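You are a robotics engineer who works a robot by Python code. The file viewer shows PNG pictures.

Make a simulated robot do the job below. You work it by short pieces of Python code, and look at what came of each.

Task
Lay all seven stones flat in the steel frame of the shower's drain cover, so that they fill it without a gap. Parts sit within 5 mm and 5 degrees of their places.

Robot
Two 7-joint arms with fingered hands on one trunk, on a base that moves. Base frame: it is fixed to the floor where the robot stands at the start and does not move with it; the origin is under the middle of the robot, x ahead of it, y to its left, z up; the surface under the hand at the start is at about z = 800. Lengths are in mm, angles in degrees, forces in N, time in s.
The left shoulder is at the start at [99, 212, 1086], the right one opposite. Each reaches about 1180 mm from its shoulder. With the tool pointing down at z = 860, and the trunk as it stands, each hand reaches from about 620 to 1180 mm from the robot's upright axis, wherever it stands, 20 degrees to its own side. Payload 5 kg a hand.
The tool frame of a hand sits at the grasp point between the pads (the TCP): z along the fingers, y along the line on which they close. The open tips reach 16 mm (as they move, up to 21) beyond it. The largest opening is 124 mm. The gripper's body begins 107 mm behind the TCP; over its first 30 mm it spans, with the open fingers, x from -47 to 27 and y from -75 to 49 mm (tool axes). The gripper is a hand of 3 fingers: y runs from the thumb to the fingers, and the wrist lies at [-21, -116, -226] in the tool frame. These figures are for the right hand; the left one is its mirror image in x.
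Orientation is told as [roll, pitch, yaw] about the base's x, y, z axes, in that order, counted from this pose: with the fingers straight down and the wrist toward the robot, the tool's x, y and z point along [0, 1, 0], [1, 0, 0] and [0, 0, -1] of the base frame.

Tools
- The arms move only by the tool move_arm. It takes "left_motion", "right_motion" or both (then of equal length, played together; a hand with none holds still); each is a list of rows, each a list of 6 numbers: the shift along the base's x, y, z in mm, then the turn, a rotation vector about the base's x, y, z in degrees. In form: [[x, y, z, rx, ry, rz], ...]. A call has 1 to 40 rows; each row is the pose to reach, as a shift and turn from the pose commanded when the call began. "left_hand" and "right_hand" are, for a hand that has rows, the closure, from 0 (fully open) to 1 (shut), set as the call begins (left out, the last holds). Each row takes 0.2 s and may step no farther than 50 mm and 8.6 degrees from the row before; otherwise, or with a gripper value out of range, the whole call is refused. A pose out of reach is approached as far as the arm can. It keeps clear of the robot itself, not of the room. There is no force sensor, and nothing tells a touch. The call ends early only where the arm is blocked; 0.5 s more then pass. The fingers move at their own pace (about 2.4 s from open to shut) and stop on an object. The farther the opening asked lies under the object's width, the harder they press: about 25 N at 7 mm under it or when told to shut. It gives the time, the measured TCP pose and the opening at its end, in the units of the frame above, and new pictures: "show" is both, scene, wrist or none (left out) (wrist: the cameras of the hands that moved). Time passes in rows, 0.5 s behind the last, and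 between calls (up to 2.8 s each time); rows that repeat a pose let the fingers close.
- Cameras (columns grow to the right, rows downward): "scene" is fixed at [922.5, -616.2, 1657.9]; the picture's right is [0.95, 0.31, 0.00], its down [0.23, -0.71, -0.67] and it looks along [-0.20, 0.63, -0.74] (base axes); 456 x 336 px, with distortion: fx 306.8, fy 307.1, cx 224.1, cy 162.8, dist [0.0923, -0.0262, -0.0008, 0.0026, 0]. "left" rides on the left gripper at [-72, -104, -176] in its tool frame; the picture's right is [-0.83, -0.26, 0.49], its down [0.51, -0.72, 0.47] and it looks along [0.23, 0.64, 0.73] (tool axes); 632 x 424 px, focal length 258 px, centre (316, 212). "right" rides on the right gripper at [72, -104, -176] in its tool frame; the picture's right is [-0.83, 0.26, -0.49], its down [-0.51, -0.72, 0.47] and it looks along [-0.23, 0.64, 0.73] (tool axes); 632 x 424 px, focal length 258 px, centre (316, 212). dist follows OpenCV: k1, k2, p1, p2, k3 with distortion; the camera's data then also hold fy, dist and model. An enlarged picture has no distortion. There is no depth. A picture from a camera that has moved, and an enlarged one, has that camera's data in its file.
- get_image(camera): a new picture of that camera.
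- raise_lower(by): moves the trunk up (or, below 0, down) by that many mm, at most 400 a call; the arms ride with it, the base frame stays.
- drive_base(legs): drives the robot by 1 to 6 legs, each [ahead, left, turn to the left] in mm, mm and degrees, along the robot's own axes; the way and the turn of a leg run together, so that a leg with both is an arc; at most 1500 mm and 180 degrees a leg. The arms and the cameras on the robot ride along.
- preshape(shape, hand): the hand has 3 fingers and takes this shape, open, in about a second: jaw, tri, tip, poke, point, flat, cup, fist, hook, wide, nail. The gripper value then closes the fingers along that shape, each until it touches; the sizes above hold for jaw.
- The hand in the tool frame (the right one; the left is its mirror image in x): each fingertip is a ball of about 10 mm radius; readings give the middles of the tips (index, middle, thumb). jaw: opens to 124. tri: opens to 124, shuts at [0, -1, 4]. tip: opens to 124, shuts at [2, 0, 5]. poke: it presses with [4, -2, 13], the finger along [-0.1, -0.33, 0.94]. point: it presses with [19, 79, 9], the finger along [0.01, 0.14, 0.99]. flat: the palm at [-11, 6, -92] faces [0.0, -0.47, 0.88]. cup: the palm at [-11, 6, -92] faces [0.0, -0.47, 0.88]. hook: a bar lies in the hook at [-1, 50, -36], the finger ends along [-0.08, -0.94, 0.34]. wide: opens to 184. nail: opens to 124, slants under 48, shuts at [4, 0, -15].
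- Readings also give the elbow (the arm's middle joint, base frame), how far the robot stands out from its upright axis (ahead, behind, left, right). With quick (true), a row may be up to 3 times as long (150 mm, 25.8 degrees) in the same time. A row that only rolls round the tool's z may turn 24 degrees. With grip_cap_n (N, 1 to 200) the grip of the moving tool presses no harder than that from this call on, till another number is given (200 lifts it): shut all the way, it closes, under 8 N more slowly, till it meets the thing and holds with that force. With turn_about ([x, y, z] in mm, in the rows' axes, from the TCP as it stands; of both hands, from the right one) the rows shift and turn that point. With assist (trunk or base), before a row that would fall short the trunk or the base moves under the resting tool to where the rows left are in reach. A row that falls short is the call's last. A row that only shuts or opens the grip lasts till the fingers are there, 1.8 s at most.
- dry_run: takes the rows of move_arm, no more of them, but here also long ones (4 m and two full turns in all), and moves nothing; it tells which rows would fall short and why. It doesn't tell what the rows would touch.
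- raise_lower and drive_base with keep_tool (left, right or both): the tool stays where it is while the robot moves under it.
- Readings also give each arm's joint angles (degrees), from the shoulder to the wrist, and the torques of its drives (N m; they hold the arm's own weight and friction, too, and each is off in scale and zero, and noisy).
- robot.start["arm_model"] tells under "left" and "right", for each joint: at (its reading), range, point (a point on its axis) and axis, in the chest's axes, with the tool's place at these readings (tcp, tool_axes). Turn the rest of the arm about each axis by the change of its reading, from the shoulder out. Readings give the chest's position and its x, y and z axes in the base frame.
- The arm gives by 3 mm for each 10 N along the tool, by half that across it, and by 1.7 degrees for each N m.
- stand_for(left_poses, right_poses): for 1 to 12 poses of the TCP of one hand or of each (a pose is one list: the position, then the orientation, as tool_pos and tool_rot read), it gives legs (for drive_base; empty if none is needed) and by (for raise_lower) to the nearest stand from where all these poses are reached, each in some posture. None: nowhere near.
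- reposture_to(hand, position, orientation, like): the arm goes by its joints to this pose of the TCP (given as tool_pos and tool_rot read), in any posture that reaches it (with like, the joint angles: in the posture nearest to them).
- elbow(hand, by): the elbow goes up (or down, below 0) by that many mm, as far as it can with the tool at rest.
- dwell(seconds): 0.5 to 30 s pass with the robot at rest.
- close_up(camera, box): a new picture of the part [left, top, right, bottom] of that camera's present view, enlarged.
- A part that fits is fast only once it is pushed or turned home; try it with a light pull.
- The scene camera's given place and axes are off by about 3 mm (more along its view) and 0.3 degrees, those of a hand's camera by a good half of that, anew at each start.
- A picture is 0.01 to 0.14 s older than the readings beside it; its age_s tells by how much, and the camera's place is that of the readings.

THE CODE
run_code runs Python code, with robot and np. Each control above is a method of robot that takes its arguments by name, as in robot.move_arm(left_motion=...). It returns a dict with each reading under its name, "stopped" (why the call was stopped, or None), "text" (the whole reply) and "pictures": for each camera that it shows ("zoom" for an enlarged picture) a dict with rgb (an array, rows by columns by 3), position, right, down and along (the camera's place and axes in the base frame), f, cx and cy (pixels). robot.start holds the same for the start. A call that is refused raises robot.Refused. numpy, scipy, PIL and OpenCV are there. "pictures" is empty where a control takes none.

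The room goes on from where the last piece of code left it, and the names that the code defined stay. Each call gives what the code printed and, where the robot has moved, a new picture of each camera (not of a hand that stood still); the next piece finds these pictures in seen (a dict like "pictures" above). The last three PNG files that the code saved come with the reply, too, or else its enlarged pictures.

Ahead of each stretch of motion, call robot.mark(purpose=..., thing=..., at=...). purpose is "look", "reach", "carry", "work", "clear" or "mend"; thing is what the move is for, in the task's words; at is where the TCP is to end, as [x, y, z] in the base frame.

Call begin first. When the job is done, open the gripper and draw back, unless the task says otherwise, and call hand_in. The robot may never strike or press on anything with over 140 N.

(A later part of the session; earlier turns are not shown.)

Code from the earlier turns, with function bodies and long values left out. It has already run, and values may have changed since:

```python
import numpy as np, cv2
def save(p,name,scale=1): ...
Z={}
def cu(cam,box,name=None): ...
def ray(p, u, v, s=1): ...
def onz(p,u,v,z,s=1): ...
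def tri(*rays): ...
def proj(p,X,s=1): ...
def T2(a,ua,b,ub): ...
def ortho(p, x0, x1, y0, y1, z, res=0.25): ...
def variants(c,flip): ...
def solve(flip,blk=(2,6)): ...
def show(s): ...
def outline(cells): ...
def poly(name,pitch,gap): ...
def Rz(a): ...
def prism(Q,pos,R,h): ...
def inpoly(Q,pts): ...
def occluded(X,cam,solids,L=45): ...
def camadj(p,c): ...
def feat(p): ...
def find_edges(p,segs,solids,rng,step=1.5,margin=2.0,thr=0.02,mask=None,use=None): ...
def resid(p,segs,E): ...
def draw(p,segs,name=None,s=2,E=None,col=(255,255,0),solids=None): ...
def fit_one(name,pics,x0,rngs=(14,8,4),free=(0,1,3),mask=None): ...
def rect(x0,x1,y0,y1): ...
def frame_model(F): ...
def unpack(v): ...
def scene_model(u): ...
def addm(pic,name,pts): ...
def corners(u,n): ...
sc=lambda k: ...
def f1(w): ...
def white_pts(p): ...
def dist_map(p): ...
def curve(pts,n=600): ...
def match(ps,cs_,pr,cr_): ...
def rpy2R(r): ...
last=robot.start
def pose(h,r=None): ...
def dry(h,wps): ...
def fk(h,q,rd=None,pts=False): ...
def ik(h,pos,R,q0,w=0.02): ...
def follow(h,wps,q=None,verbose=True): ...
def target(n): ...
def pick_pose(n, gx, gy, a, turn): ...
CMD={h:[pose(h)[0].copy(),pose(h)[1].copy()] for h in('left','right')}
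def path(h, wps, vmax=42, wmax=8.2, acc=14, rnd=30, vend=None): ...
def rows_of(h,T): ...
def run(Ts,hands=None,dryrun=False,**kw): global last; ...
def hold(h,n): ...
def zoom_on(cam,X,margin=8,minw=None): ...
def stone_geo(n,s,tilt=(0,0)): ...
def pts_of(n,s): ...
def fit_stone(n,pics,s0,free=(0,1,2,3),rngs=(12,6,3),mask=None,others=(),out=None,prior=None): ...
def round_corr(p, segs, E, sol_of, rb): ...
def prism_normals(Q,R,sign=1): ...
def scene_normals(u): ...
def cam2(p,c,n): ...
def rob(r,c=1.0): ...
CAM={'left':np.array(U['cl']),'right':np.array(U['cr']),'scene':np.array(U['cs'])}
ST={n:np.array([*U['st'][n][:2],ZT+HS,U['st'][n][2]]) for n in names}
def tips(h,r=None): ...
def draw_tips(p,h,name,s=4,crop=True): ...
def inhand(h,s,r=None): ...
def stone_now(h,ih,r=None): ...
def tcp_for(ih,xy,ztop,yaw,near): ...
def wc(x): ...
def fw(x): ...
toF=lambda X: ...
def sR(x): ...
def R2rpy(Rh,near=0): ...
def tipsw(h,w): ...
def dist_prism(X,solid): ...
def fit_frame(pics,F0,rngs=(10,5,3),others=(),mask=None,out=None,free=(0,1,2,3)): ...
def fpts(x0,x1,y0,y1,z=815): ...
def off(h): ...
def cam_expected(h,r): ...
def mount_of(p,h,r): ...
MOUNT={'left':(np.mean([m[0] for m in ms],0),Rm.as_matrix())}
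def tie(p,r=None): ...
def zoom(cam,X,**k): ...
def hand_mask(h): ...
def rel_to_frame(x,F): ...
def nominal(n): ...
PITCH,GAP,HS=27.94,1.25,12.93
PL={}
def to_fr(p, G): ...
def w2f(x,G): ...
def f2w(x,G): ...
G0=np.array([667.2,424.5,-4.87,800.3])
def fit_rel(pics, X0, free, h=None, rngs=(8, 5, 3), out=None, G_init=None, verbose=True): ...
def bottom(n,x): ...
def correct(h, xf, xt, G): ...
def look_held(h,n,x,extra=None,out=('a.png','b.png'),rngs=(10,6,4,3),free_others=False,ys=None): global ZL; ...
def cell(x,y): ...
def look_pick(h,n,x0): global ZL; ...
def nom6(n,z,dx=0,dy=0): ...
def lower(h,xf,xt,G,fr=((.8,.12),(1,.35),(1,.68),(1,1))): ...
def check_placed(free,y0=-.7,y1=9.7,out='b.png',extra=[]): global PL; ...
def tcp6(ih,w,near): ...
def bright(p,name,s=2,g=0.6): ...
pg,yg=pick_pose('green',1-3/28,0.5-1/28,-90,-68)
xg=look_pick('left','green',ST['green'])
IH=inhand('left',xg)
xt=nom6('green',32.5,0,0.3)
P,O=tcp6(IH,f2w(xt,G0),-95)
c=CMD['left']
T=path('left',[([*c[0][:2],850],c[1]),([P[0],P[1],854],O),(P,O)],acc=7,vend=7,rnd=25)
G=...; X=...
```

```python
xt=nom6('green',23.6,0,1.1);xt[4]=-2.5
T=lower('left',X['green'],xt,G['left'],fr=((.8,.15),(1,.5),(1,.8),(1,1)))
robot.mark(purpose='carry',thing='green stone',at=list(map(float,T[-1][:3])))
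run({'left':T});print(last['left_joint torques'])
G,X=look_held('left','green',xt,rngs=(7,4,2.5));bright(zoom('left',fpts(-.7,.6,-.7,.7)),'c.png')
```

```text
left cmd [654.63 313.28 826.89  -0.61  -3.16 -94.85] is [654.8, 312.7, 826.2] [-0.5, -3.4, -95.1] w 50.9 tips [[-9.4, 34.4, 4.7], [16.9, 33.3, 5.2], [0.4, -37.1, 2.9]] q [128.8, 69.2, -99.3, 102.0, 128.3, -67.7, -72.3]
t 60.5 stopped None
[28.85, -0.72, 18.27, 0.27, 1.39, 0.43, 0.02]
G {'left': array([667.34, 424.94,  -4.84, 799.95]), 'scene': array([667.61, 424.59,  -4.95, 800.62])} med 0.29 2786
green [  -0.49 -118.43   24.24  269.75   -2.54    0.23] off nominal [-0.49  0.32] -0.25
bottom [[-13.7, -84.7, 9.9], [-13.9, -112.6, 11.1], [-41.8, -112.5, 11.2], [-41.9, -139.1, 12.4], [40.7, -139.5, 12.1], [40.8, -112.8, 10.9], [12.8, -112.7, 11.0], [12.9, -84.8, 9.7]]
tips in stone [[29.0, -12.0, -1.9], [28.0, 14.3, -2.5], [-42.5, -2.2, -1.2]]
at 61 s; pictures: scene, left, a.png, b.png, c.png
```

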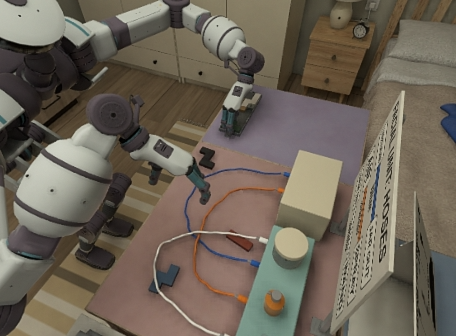

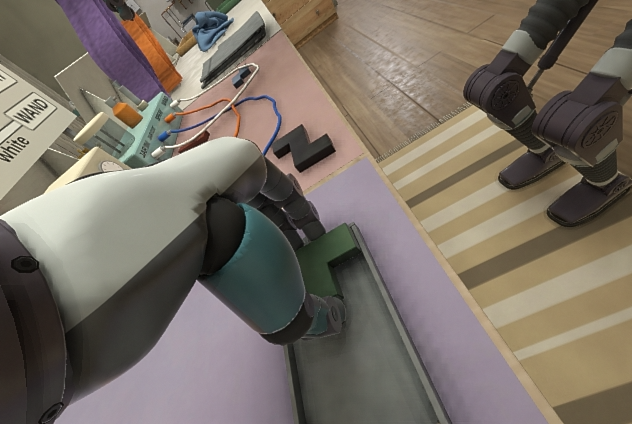

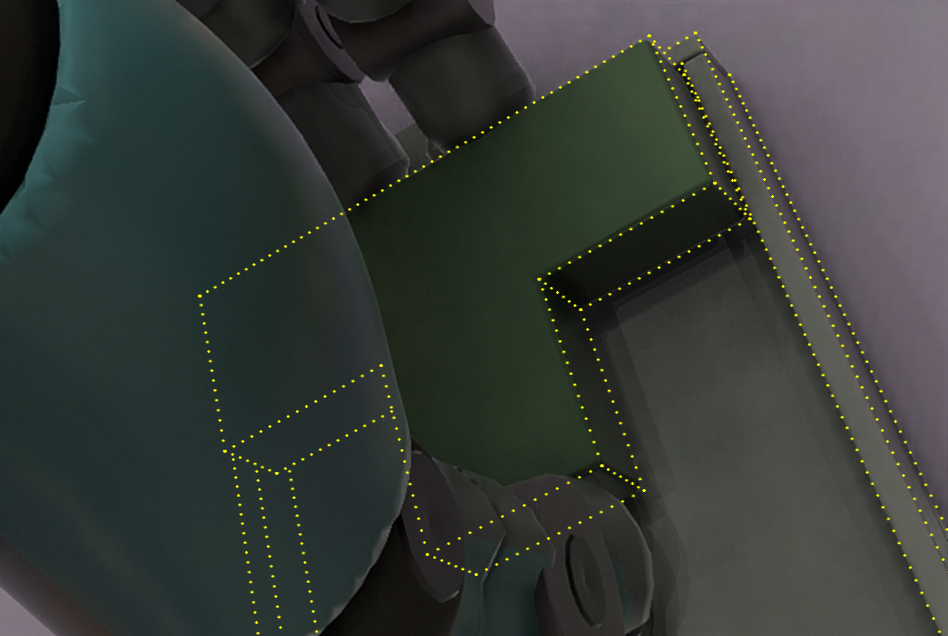

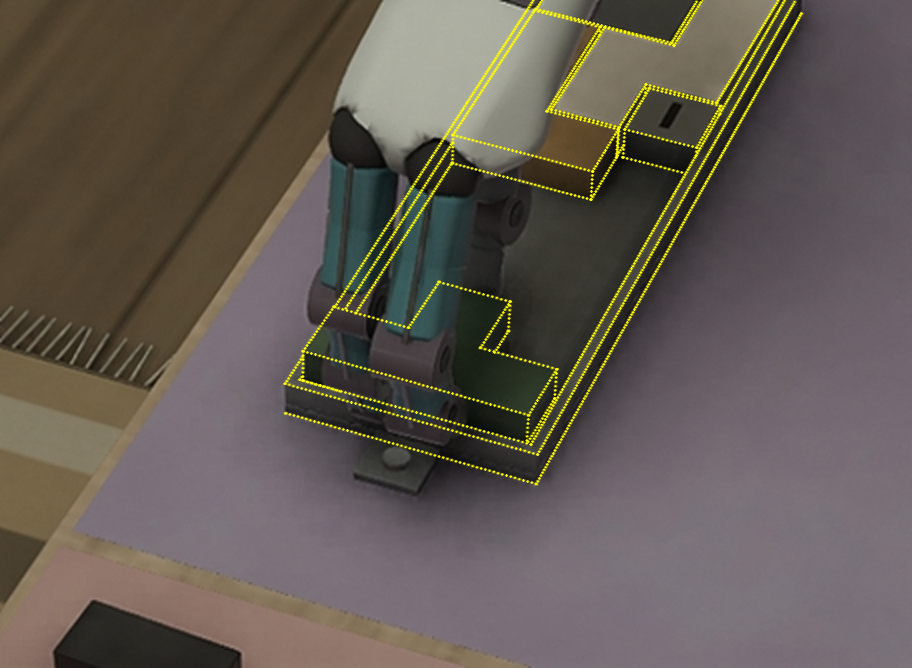

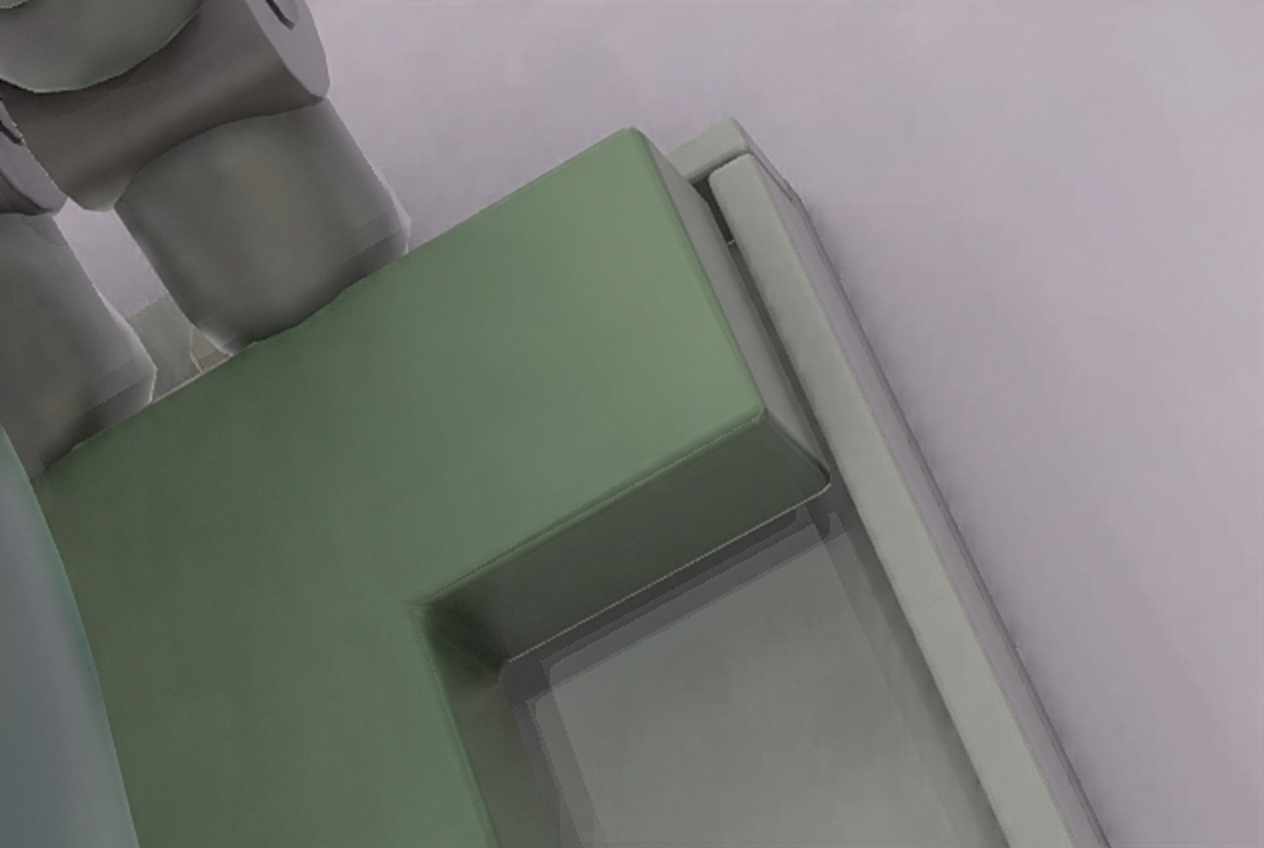

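```python
robot.mark(purpose='clear',thing='green stone',at=list(map(float,CMD['left'][0])))
run({'left':hold('left',1)},{'left':1-63/124})
xs=X['green'].copy();xs[2]=17.2;xs[4:]=0
G,X=look_held('left','green',xs,rngs=(7,4,2.5));bright(zoom('left',fpts(-.7,.6,-.7,.7)),'c.png')
```

```text
left cmd [654.63 313.28 826.89  -0.61  -3.16 -94.85] is [654.6, 312.8, 827.3] [-0.5, -3.4, -95.0] w 61.2 tips [[-8.5, 40.7, 4.6], [15.7, 40.7, 5.1], [-0.1, -42.2, 2.3]] q [128.8, 69.2, -99.3, 102.0, 128.3, -67.7, -72.2]
t 61.7 stopped None
G {'left': array([667.03, 424.93,  -4.77, 800.24]), 'scene': array([667.58, 424.61,  -4.98, 800.62])} med 0.27 2764
green [  -0.79 -118.62   17.46  270.04    1.09    0.17] off nominal [-0.79  0.12] 0.04
bottom [[-14.2, -84.1, 5.2], [-14.2, -112.0, 4.7], [-42.1, -112.0, 4.8], [-42.1, -138.7, 4.3], [40.5, -138.7, 4.0], [40.5, -112.0, 4.5], [12.5, -112.0, 4.6], [12.5, -84.1, 5.1]]
tips in stone [[34.9, -11.0, 8.1], [35.0, 13.2, 7.5], [-47.9, -2.2, 3.9]]
at 62 s; pictures: scene, left, a.png, b.png, c.png
```

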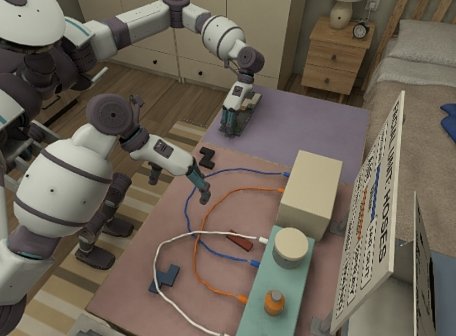

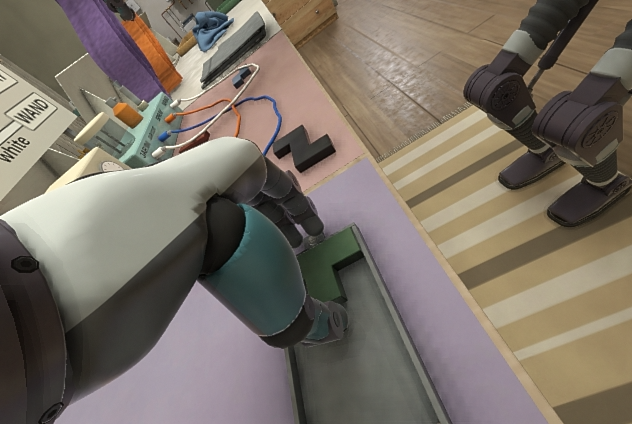

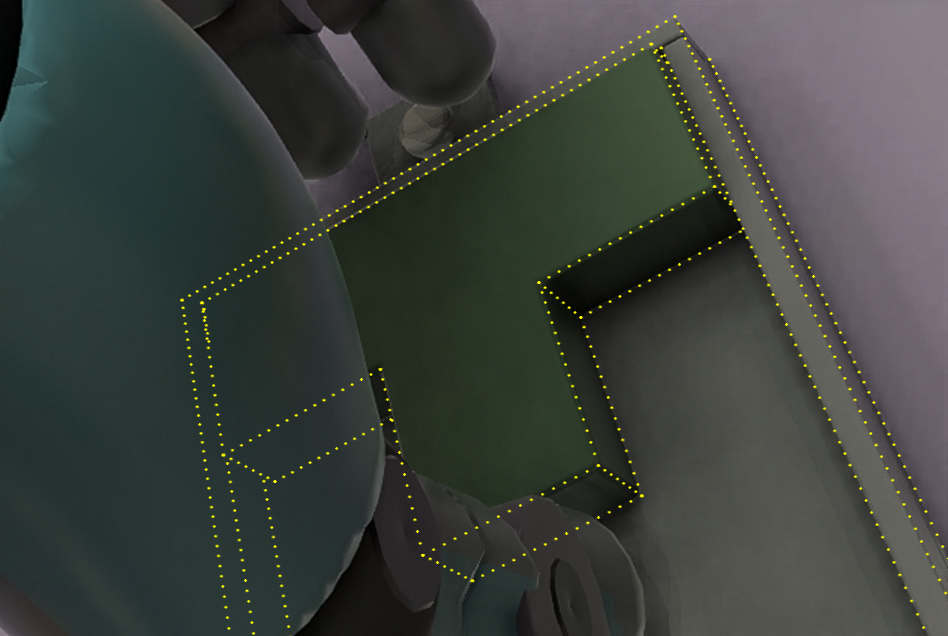

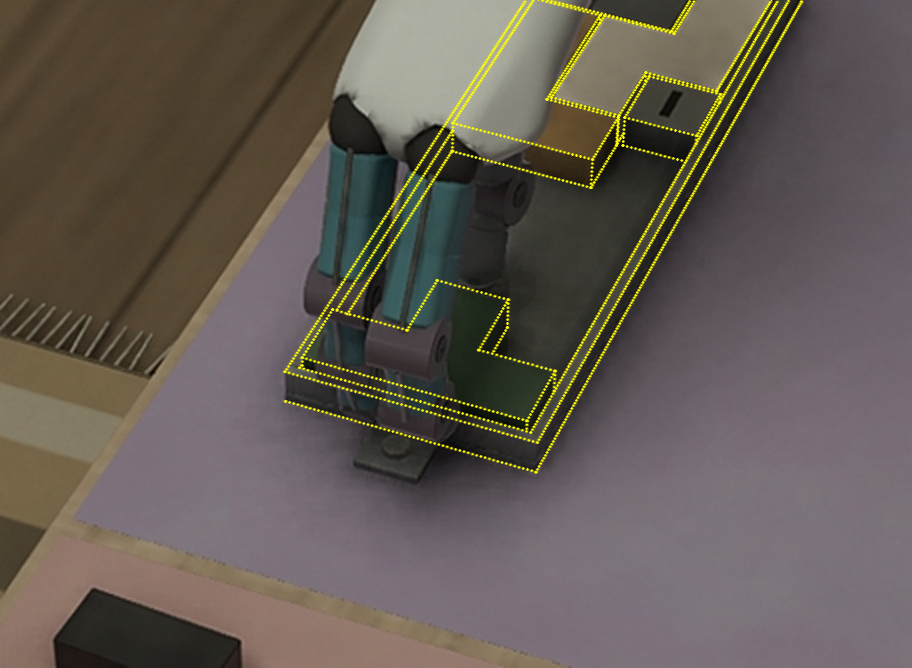

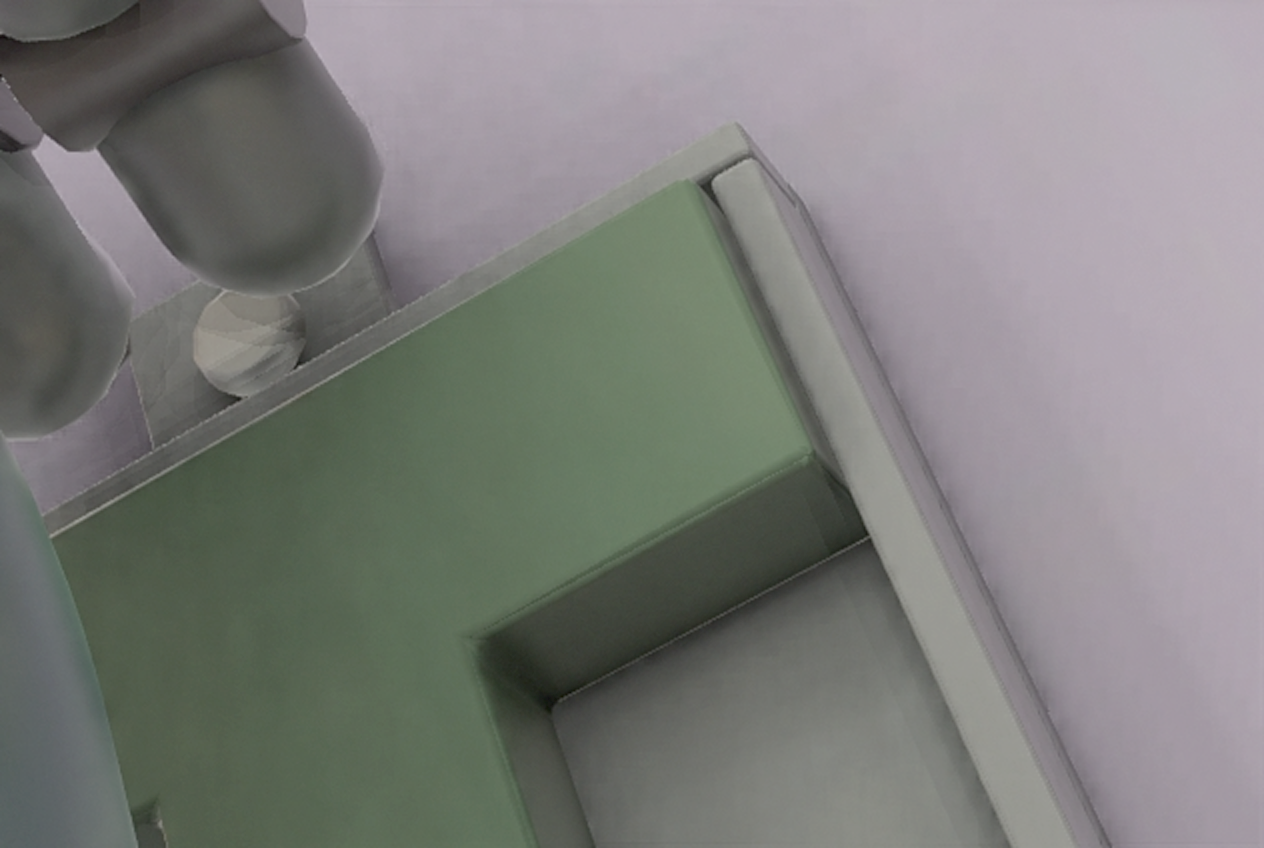

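```python
PL['green']=X['green'].copy();PL['green'][2]=17.2;PL['green'][4:]=0
for yy in(-98,82):
    print(dry('right',[([675,-318,850],0),([680,380,830],-5),([617,120,860],yy),([617,120,815],yy),([666,410,830],-5)])['text'].split('\n')[0])
pb,yb=pick_pose('blue',1+1/28,2.97,0,-5);print(pb,yb)
c=CMD['left']
TL=path('left',[(c[0]+[0,0,50],c[1]),([690,600,950],-30)],acc=12,vend=10,rnd=35)
TR=path('right',[([*pb,900],yb),([*pb,856],yb)],acc=8,vend=6,vmax=24,rnd=35)
print(len(TL),len(TR))
if run({'left':TL,'right':TR},dryrun=True):
    robot.mark(purpose='reach',thing='blue stone',at=[*map(float,pb),856])
    run({'left':TL,'right':TR},{'right':1-40/124})
    zr=zoom('right',pts_of('blue',ST['blue']),margin=40);bright(zr,'c.png',s=1.5,g=.8)
    xb=fit_stone('blue',[zr],ST['blue'],mask=hand_mask('right'),out=['a.png'])
```

```text
right hand would fall short: row 2, 3, 5 (row 2: the arm would meet the other arm; short by 31.0 mm and 0.0 degrees; the last pose is in reach with the trunk moved by 50.0 mm; with assist the robot looks for a place from which the rows are in reach)
right hand would fall short: row 2, 3, 4, 5 (row 2: the arm would meet the other arm; short by 31.0 mm and 0.0 degrees; the last pose is in reach with the trunk moved by 50.0 mm; with assist the robot looks for a place from which the rows are in reach)
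[ 677.13 -316.95] -0.653404837963671
12 12
12 rows: every row is in reach
left cmd [690. 600. 950.   0.   0. -30.] is [690.3, 600.7, 950.2] [0.1, -0.1, -29.8] w 61.4 tips [[-8.5, 40.7, 4.6], [15.7, 40.7, 5.1], [-0.1, -42.2, 2.3]] q [137.6, 86.4, -92.0, 92.4, 106.6, -65.6, -26.0]
right cmd [ 677.13 -316.95  856.      0.      0.     -0.65] is [677.2, -317.3, 855.8] [0.0, 0.0, -0.3] w 39.2 tips [[7.8, 29.5, 5.5], [-15.0, 30.3, 4.6], [0.6, -30.6, 3.6]] q [87.4, 69.7, -46.9, 126.3, -125.1, 78.8, -128.8]
t 64.6 stopped None
blue fit [ 662.83 -344.9   813.6    -0.42    0.      0.  ] moved [ 0.97 -1.02  0.3   0.23  0.    0.  ] med res 0.37 n 273 inl 234
at 65 s; pictures: scene, right, left, c.png, a.png
```

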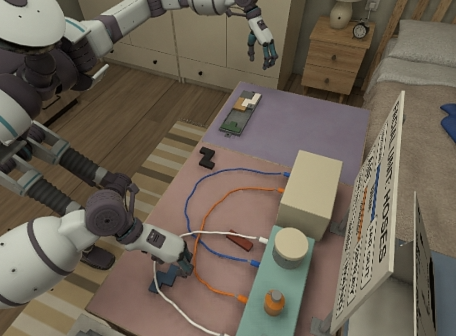

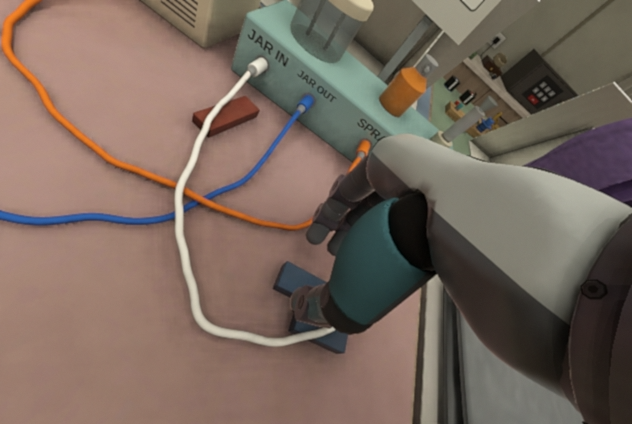

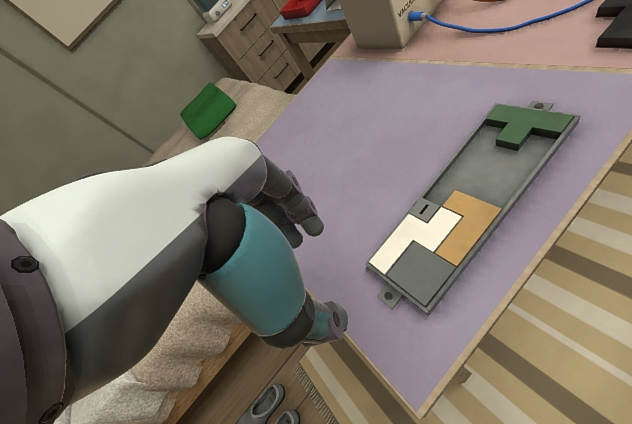

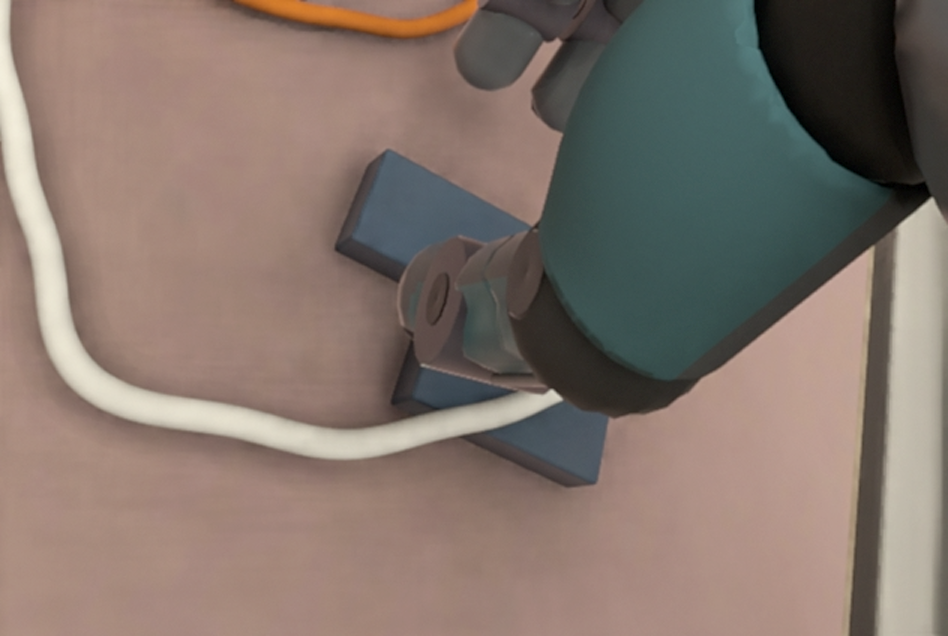

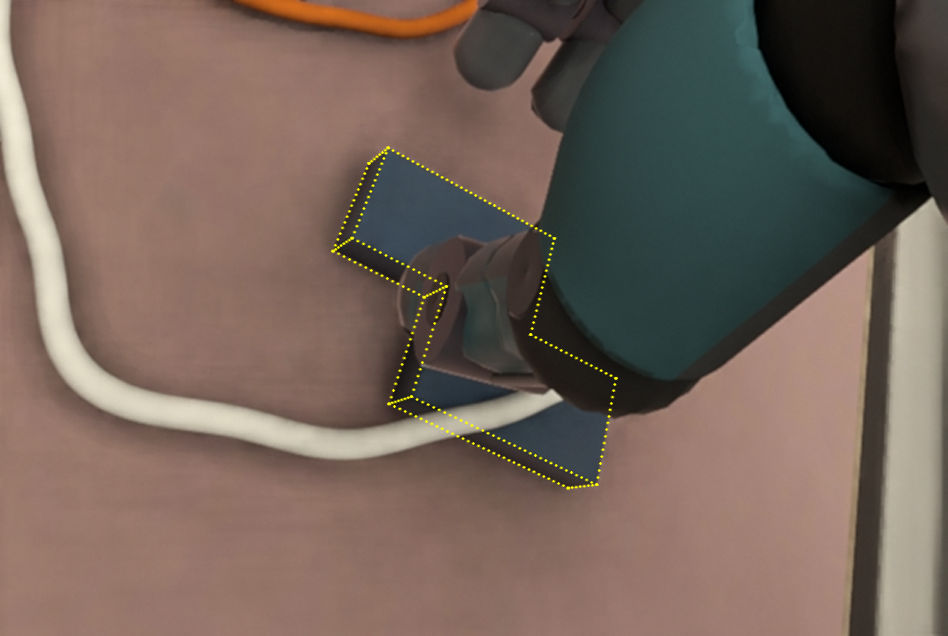

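```python
cw=curve([(690,132),(630,126),(590,115),(540,107),(480,103),(420,102),(360,98),(310,108),(260,124),(200,148),(170,157),(150,168),(137,188),(130,220),(120,252),(112,280),(113,310),(116,340),(120,368),(125,390),(137,423),(180,470),(215,492)],2000)
co=curve([(395,25),(380,75),(360,130),(345,180),(338,250),(340,300),(350,340),(372,370),(400,385),(425,410),(455,427),(510,443),(565,453)],2000)
sh=camadj(Z['s_hose'],CAM['scene'])
def match2(p,pts,s,C):
    q=camadj(p,CAM[p['cam']]);out=[]
    for u in pts:
        zz=np.arange(798,845,0.25);X=np.array([onz(q,*u,z,s) for z in zz]);uv=proj(sh,X,2)
        d=np.linalg.norm(uv[:,None]-C[None],axis=2).min(1);k=d.argmin();print(u,X[k],round(d[k],1));out.append(X[k])
    return np.array(out)
H2=match2(zr,[(15,130),(45,240),(55,310),(75,370),(130,403),(230,421),(290,437),(340,445),(400,436),(450,422),(500,410),(550,399)],1.5,cw)
pr=dict(seen['right']);pr['cam']='right';tie(pr)
H3=match2(pr,[(215,206),(240,217),(262,224),(285,227),(305,225)],1,co)
print([onz(sh,*u,804,2).round(0) for u in [(338,250),(340,300),(350,340),(372,370),(400,385),(425,410)]])
print(np.array([g[0] for g in stone_geo('blue',xb)[0]])[:8])
print(mount_of(seen['right'],'right',last)[0])
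for yy in(-98,82):
    print(dry('right',[([675,-318,880],0),([680,380,830],-5),([617,120,860],yy),([617,120,815],yy),([666,410,830],-5)])['text'].split('\n')[0])
```

```text
(15, 130) [ 650.37 -223.37  816.  ] 0.2
(45, 240) [ 632.15 -241.01  817.  ] 0.2
(55, 310) [ 620.58 -249.94  817.75] 0.2
(75, 370) [ 612.24 -259.24  817.  ] 0.2
(130, 403) [ 610.74 -272.06  816.75] 0.1
(230, 421) [ 615.39 -293.09  814.5 ] 0.1
(290, 437) [ 617.23 -306.84  814.25] 0.1
(340, 445) [ 619.55 -317.97  815.25] 0.2
(400, 436) [ 625.9  -330.4   816.75] 0.1
(450, 422) [ 632.24 -339.99  820.  ] 0.2
(500, 410) [ 640.25 -353.03  817.5 ] 0.2
(550, 399) [ 647.15 -364.72  819.5 ] 3.1
(215, 206) [ 707.56 -219.44  809.25] 0.2
(240, 217) [ 711.83 -244.44  806.75] 0.1
(262, 224) [ 719.13 -267.07  803.75] 0.2
(285, 227) [ 729.41 -290.35  804.75] 0.1
(305, 225) [ 743.13 -309.76  807.75] 0.1
[array([ 719., -266.,  804.]), array([ 729., -290.,  804.]), array([ 741., -308.,  804.]), array([ 757., -318.,  804.]), array([ 773., -321.,  804.]), array([ 788., -328.,  804.])]
[[ 635.21 -385.98  813.6 ]
 [ 661.89 -386.18  813.6 ]
 [ 662.1  -358.24  813.6 ]
 [ 690.04 -358.45  813.6 ]
 [ 690.45 -303.82  813.6 ]
 [ 663.76 -303.62  813.6 ]
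 [ 663.55 -331.56  813.6 ]
 [ 635.61 -331.35  813.6 ]]
[  71.65 -104.78 -177.  ]
every row is in reach
right hand would fall short: row 3, 4 (row 3: joint 7 at its end (1 is at the shoulder); short by 12.0 mm and 4.0 degrees; another posture of the arm reaches the last pose; with assist the robot looks for a place from which the rows are in reach)
at 65 s; pictures: scene
```

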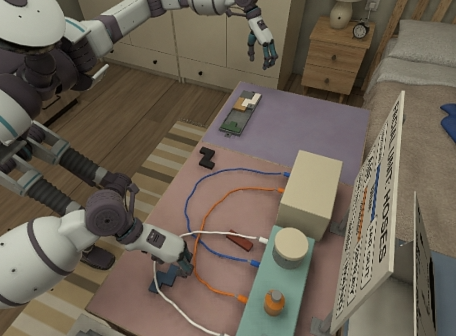

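```python
MOUNT['right']=(np.array([71.6,-104.7,-177.3]),MOUNT['right'][1])
ST['blue']=xb[:4].copy()
T=path('right',[([678.0,-319.0,815.2],-0.6)],acc=10,vend=5)
robot.mark(purpose='reach',thing='blue stone',at=[678,-319,816])
run({'right':T});print(tips('right'),last['right_joint torques'])
run({'right':hold('right',2)},{'right':1.0},grip_cap_n=9);print(tips('right'),last['right_joint torques'])
xb=look_pick('right','blue',ST['blue']);print(poly('blue',PITCH,GAP))
```

```text
right cmd [ 678.  -319.   815.2    0.     0.    -0.6] is [678.2, -319.1, 816.5] [0.0, 0.0, -0.3] w 39.2 tips [[7.8, 29.5, 5.5], [-15.0, 30.3, 4.6], [0.6, -30.6, 3.6]] q [83.8, 70.0, -48.4, 125.8, -128.9, 75.0, -127.9]
t 66.0 stopped None
[[ 707.74 -311.45  811.  ]
 [ 708.42 -334.26  811.9 ]
 [ 647.6  -318.34  812.9 ]] [17.89, 16.63, 15.62, 3.61, -0.74, -0.71, -0.11]
right cmd [ 678.  -319.   815.2    0.     0.    -0.6] is [677.1, -319.4, 816.4] [0.0, 0.0, -0.3] w 20.7 tips [[8.0, 20.1, 5.5], [-14.6, 20.9, 5.0], [0.1, -23.8, 4.0]] q [83.8, 70.0, -48.3, 125.8, -128.7, 75.1, -128.0]
t 66.9 stopped None
[[ 697.24 -311.51  810.9 ]
 [ 697.92 -334.11  811.4 ]
 [ 653.3  -319.18  812.4 ]] [17.62, 16.68, 14.79, 3.89, -0.61, -0.6, -0.17]
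blue fit [ 661.35 -344.59  813.73   -0.32    0.      0.  ] moved [-1.47  0.32  0.13  0.11  0.    0.  ] med res 0.48 n 248 inl 170
tips in stone [[35.7, 33.3, -2.8], [36.5, 10.7, -2.3], [-8.2, 25.4, -1.3]]
[[-27.32 -41.29]
 [ -0.62 -41.29]
 [ -0.62 -13.35]
 [ 27.32 -13.35]
 [ 27.32  41.29]
 [  0.62  41.29]
 [  0.62  13.35]
 [-27.32  13.35]]
at 67 s; pictures: scene, right, a.png, b.png
```

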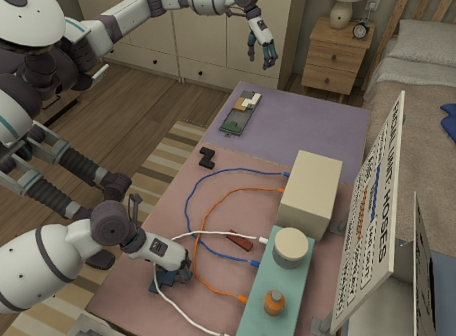

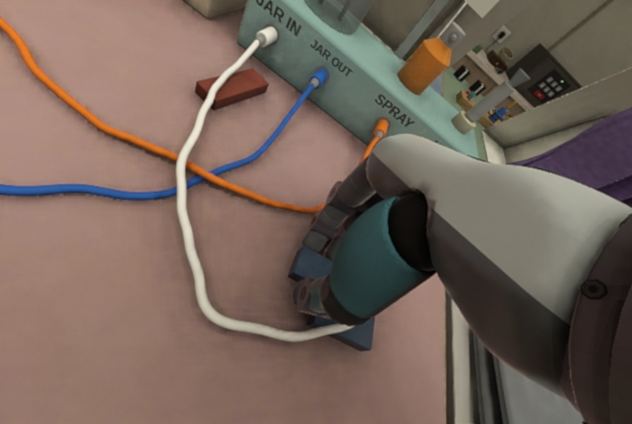

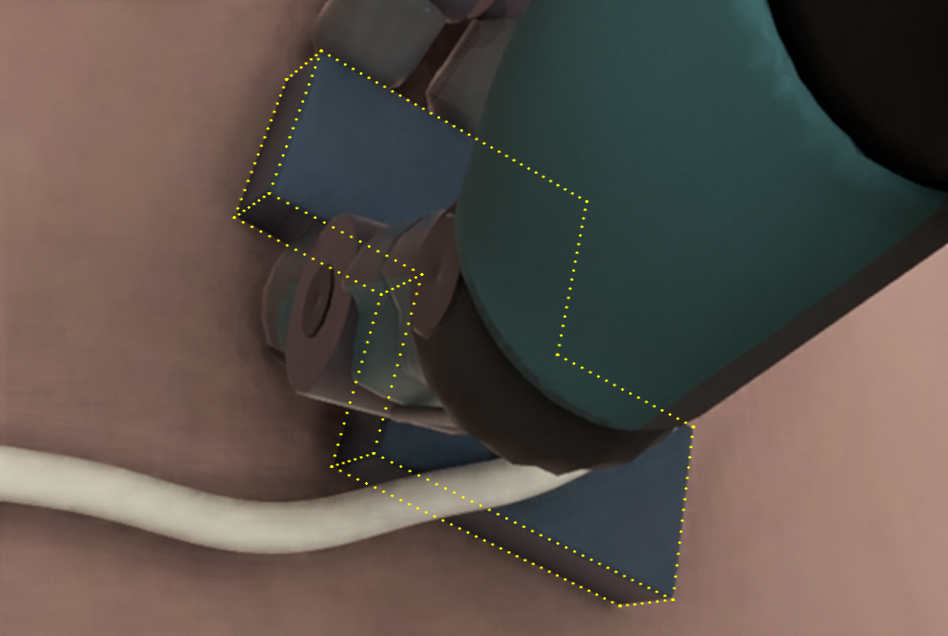

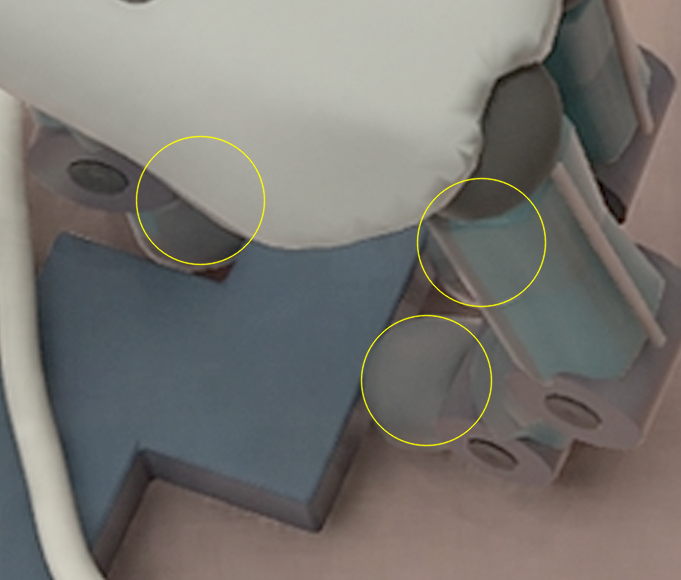

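```python
IH=inhand('right',xb)
c=CMD['right']
T=path('right',[(c[0]+[1,5,1.2],c[1]),(c[0]+[6,47,1.4],c[1])],acc=4,vend=5,vmax=10,wmax=2,rnd=4)
robot.mark(purpose='work',thing='blue stone, out from under the hose',at=list(map(float,T[-1][:3])))
run({'right':T})
xb=look_pick('right','blue',stone_now('right',IH)[:4])
cu('scene',[140,215,290,335],'s_hose2');
```

```text
right cmd [ 684.  -272.   816.6    0.     0.    -0.6] is [684.5, -272.5, 816.8] [0.0, 0.0, -0.3] w 22.1 tips [[9.0, 18.6, 5.0], [-16.3, 20.0, 5.5], [0.2, -23.1, 2.7]] q [85.7, 63.9, -49.6, 126.5, -131.9, 80.7, -125.1]
t 68.8 stopped None
blue fit [ 668.9  -297.76  814.03   -0.08    0.      0.  ] moved [ 0.15 -0.07 -0.1   0.24  0.    0.  ] med res 0.47 n 260 inl 188
tips in stone [[34.2, 34.2, -2.2], [35.5, 8.9, -2.7], [-7.5, 25.6, 0.1]]
at 69 s; pictures: scene, right, a.png, b.png, s_hose2.png
```

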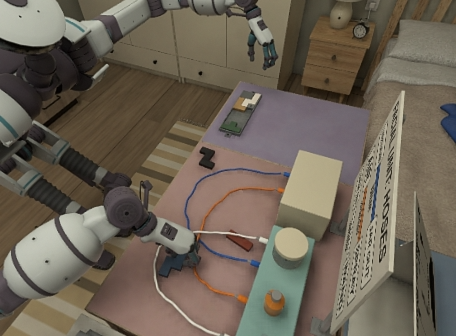

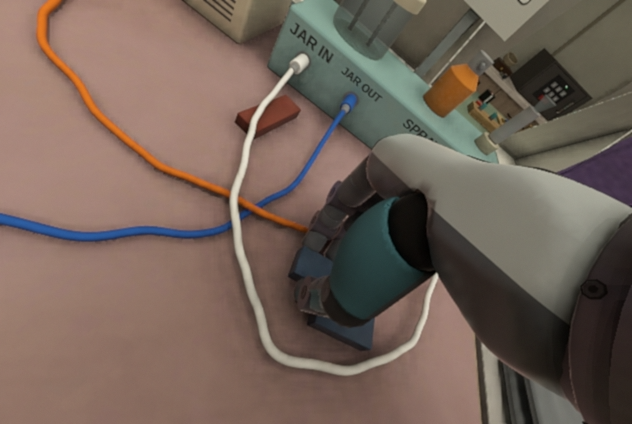

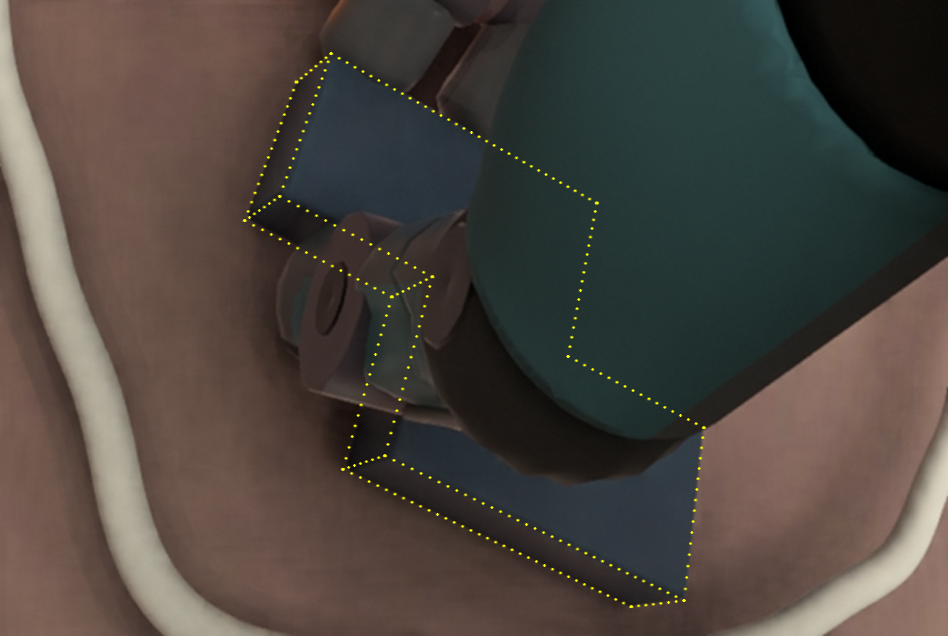

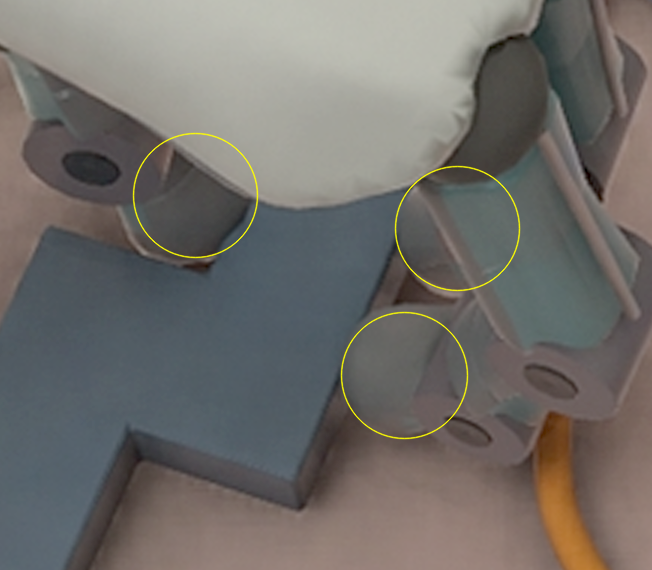

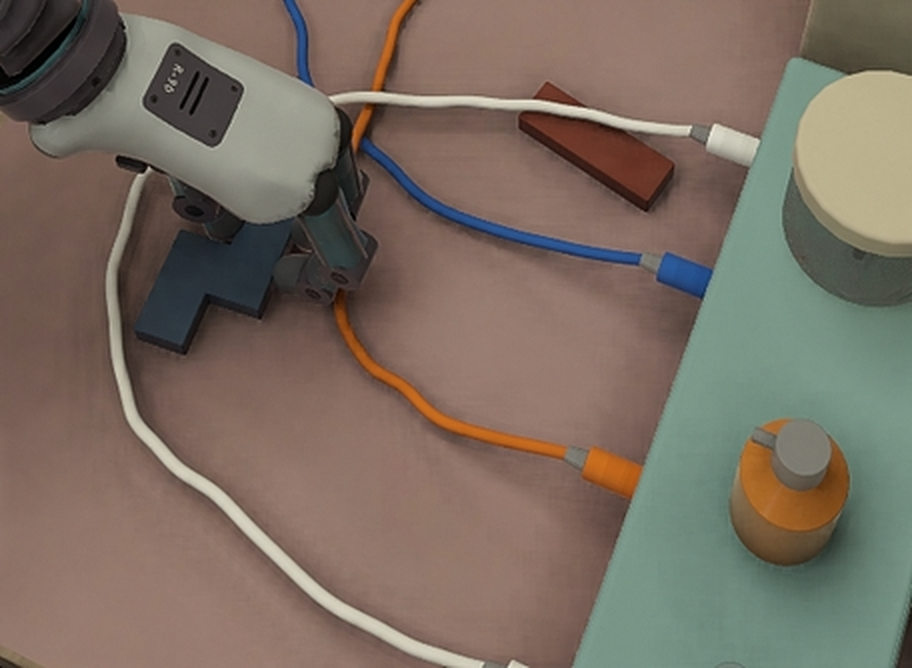

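```python
IH=inhand('right',xb)
c=CMD['right']
T=path('right',[(c[0]+[-2,0,26],c[1])],acc=5,vend=6,vmax=10,wmax=2)
robot.mark(purpose='carry',thing='blue stone',at=list(map(float,T[-1][:3])))
run({'right':T})
s=stone_now('right',IH)
zr=zoom('right',pts_of('blue',s));zs=zoom('scene',np.r_[pts_of('blue',s),tips('right')])
xb2=fit_stone('blue',[zr],s,free=range(6),rngs=(16,8,5,3),mask=hand_mask('right'),out=['a.png'])
print(((tips('right')-xb2[:3])@sR(xb2)).round(1).tolist());draw_tips(zs,'right','b.png',s=3)
```

```text
right cmd [ 682.  -272.   842.6    0.     0.    -0.6] is [682.7, -272.9, 844.3] [0.0, 0.0, -0.3] w 22.0 tips [[9.0, 18.6, 5.0], [-16.3, 20.0, 5.5], [0.2, -23.1, 2.7]] q [87.8, 63.9, -48.4, 127.0, -129.4, 83.0, -125.6]
t 69.9 stopped None
blue fit [ 667.05 -298.1   841.04   -0.09    1.3    -0.63] moved [-0.05  0.06 -0.49 -0.01  1.3  -0.63] med res 0.3 n 267 inl 214
[[34.2, 34.1, -2.9], [35.5, 8.8, -2.8], [-7.5, 25.5, 0.1]]
at 70 s; pictures: scene, right, a.png, b.png
```

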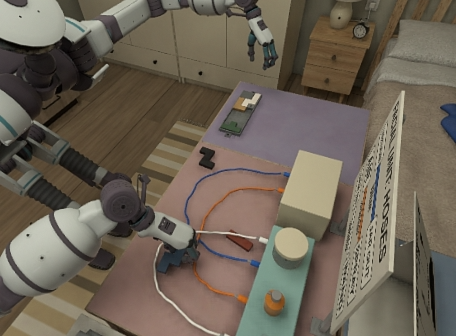

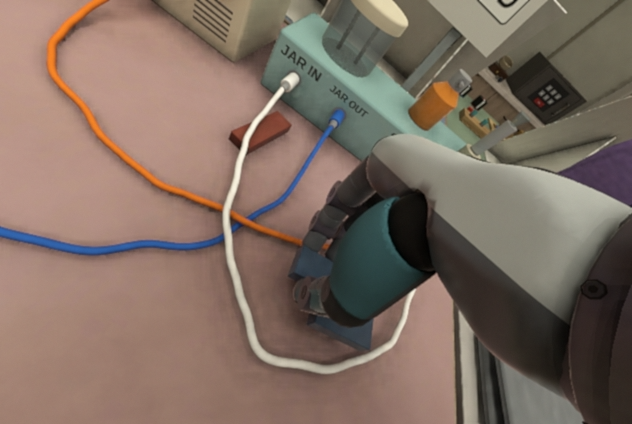

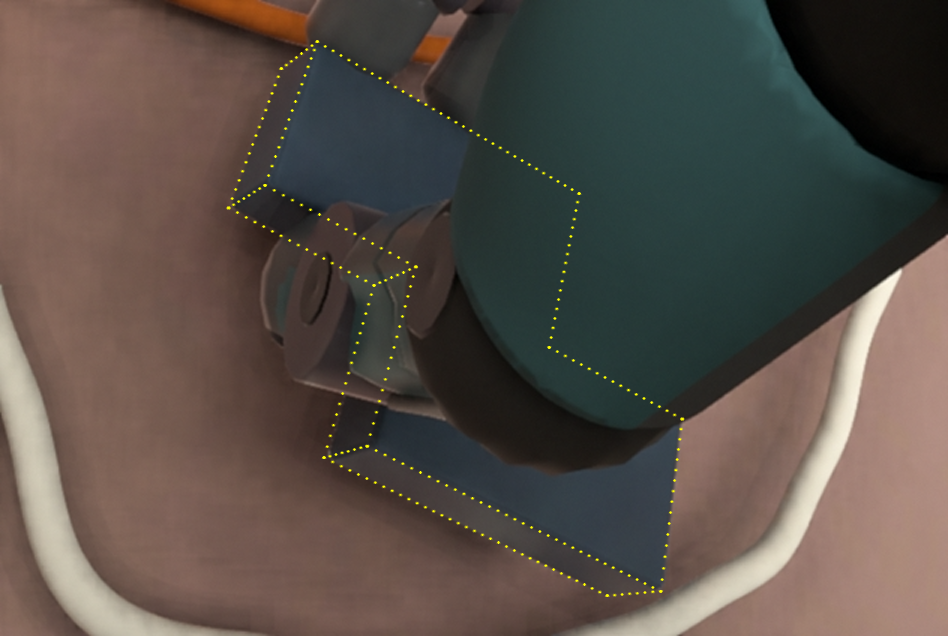

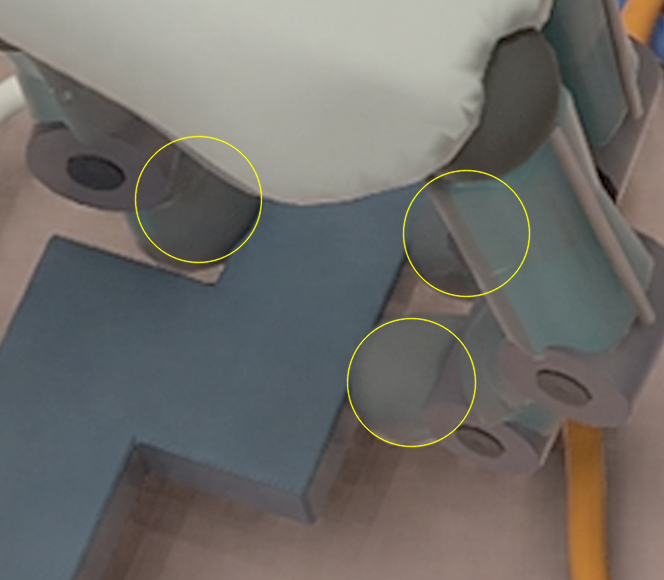

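```python
IH=inhand('right',xb2)
xt=nom6('blue',35.0,-0.4,0.8)
P,O=tcp6(IH,f2w(xt,G0),-5);print(P,O)
c=CMD['right']
T=path('right',[(c[0]+[0,40,12],c[1]),([P[0],P[1]-10,857],O),(P,O)],acc=13,vend=9,vmax=48,rnd=25)
if run({'right':T},dryrun=True):
    robot.mark(purpose='carry',thing='blue stone',at=list(map(float,P)))
    run({'right':T},grip_cap_n=8)
    G,X=look_held('right','blue',w2f(stone_now('right',IH),G0),rngs=(16,10,6,4,2.5))
```

```text
[664.75 380.79 837.81] [-1.3   0.62 -5.09]
18 rows: every row is in reach
right cmd [664.75 380.79 837.81  -1.3    0.62  -5.09] is [664.9, 381.3, 837.9] [-1.4, 1.0, -5.2] w 21.8 tips [[8.4, 18.8, 4.7], [-16.3, 20.0, 5.5], [0.1, -23.3, 4.0]] q [123.3, -13.2, -90.5, 81.9, -128.1, 97.0, -82.3]
t 74.0 stopped None
G {'right': array([666.34, 425.41,  -4.84, 800.7 ]), 'scene': array([667.25, 424.4 ,  -4.92, 800.62])} med 0.38 3909
blue [-14.27 -69.01  33.91  -0.96   1.42  -1.31] off nominal [-0.3   0.84] -0.96
bottom [[-42.0, -109.5, 19.3], [-15.3, -109.9, 19.9], [-14.8, -82.0, 20.6], [13.1, -82.5, 21.3], [14.0, -27.9, 22.6], [-12.7, -27.4, 22.0], [-13.1, -55.4, 21.3], [-41.1, -54.9, 20.7]]
tips in stone [[34.7, 33.6, -3.6], [36.2, 8.9, -3.2], [-7.2, 25.0, -0.8]]
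at 74 s; pictures: scene, right, a.png, b.png
```

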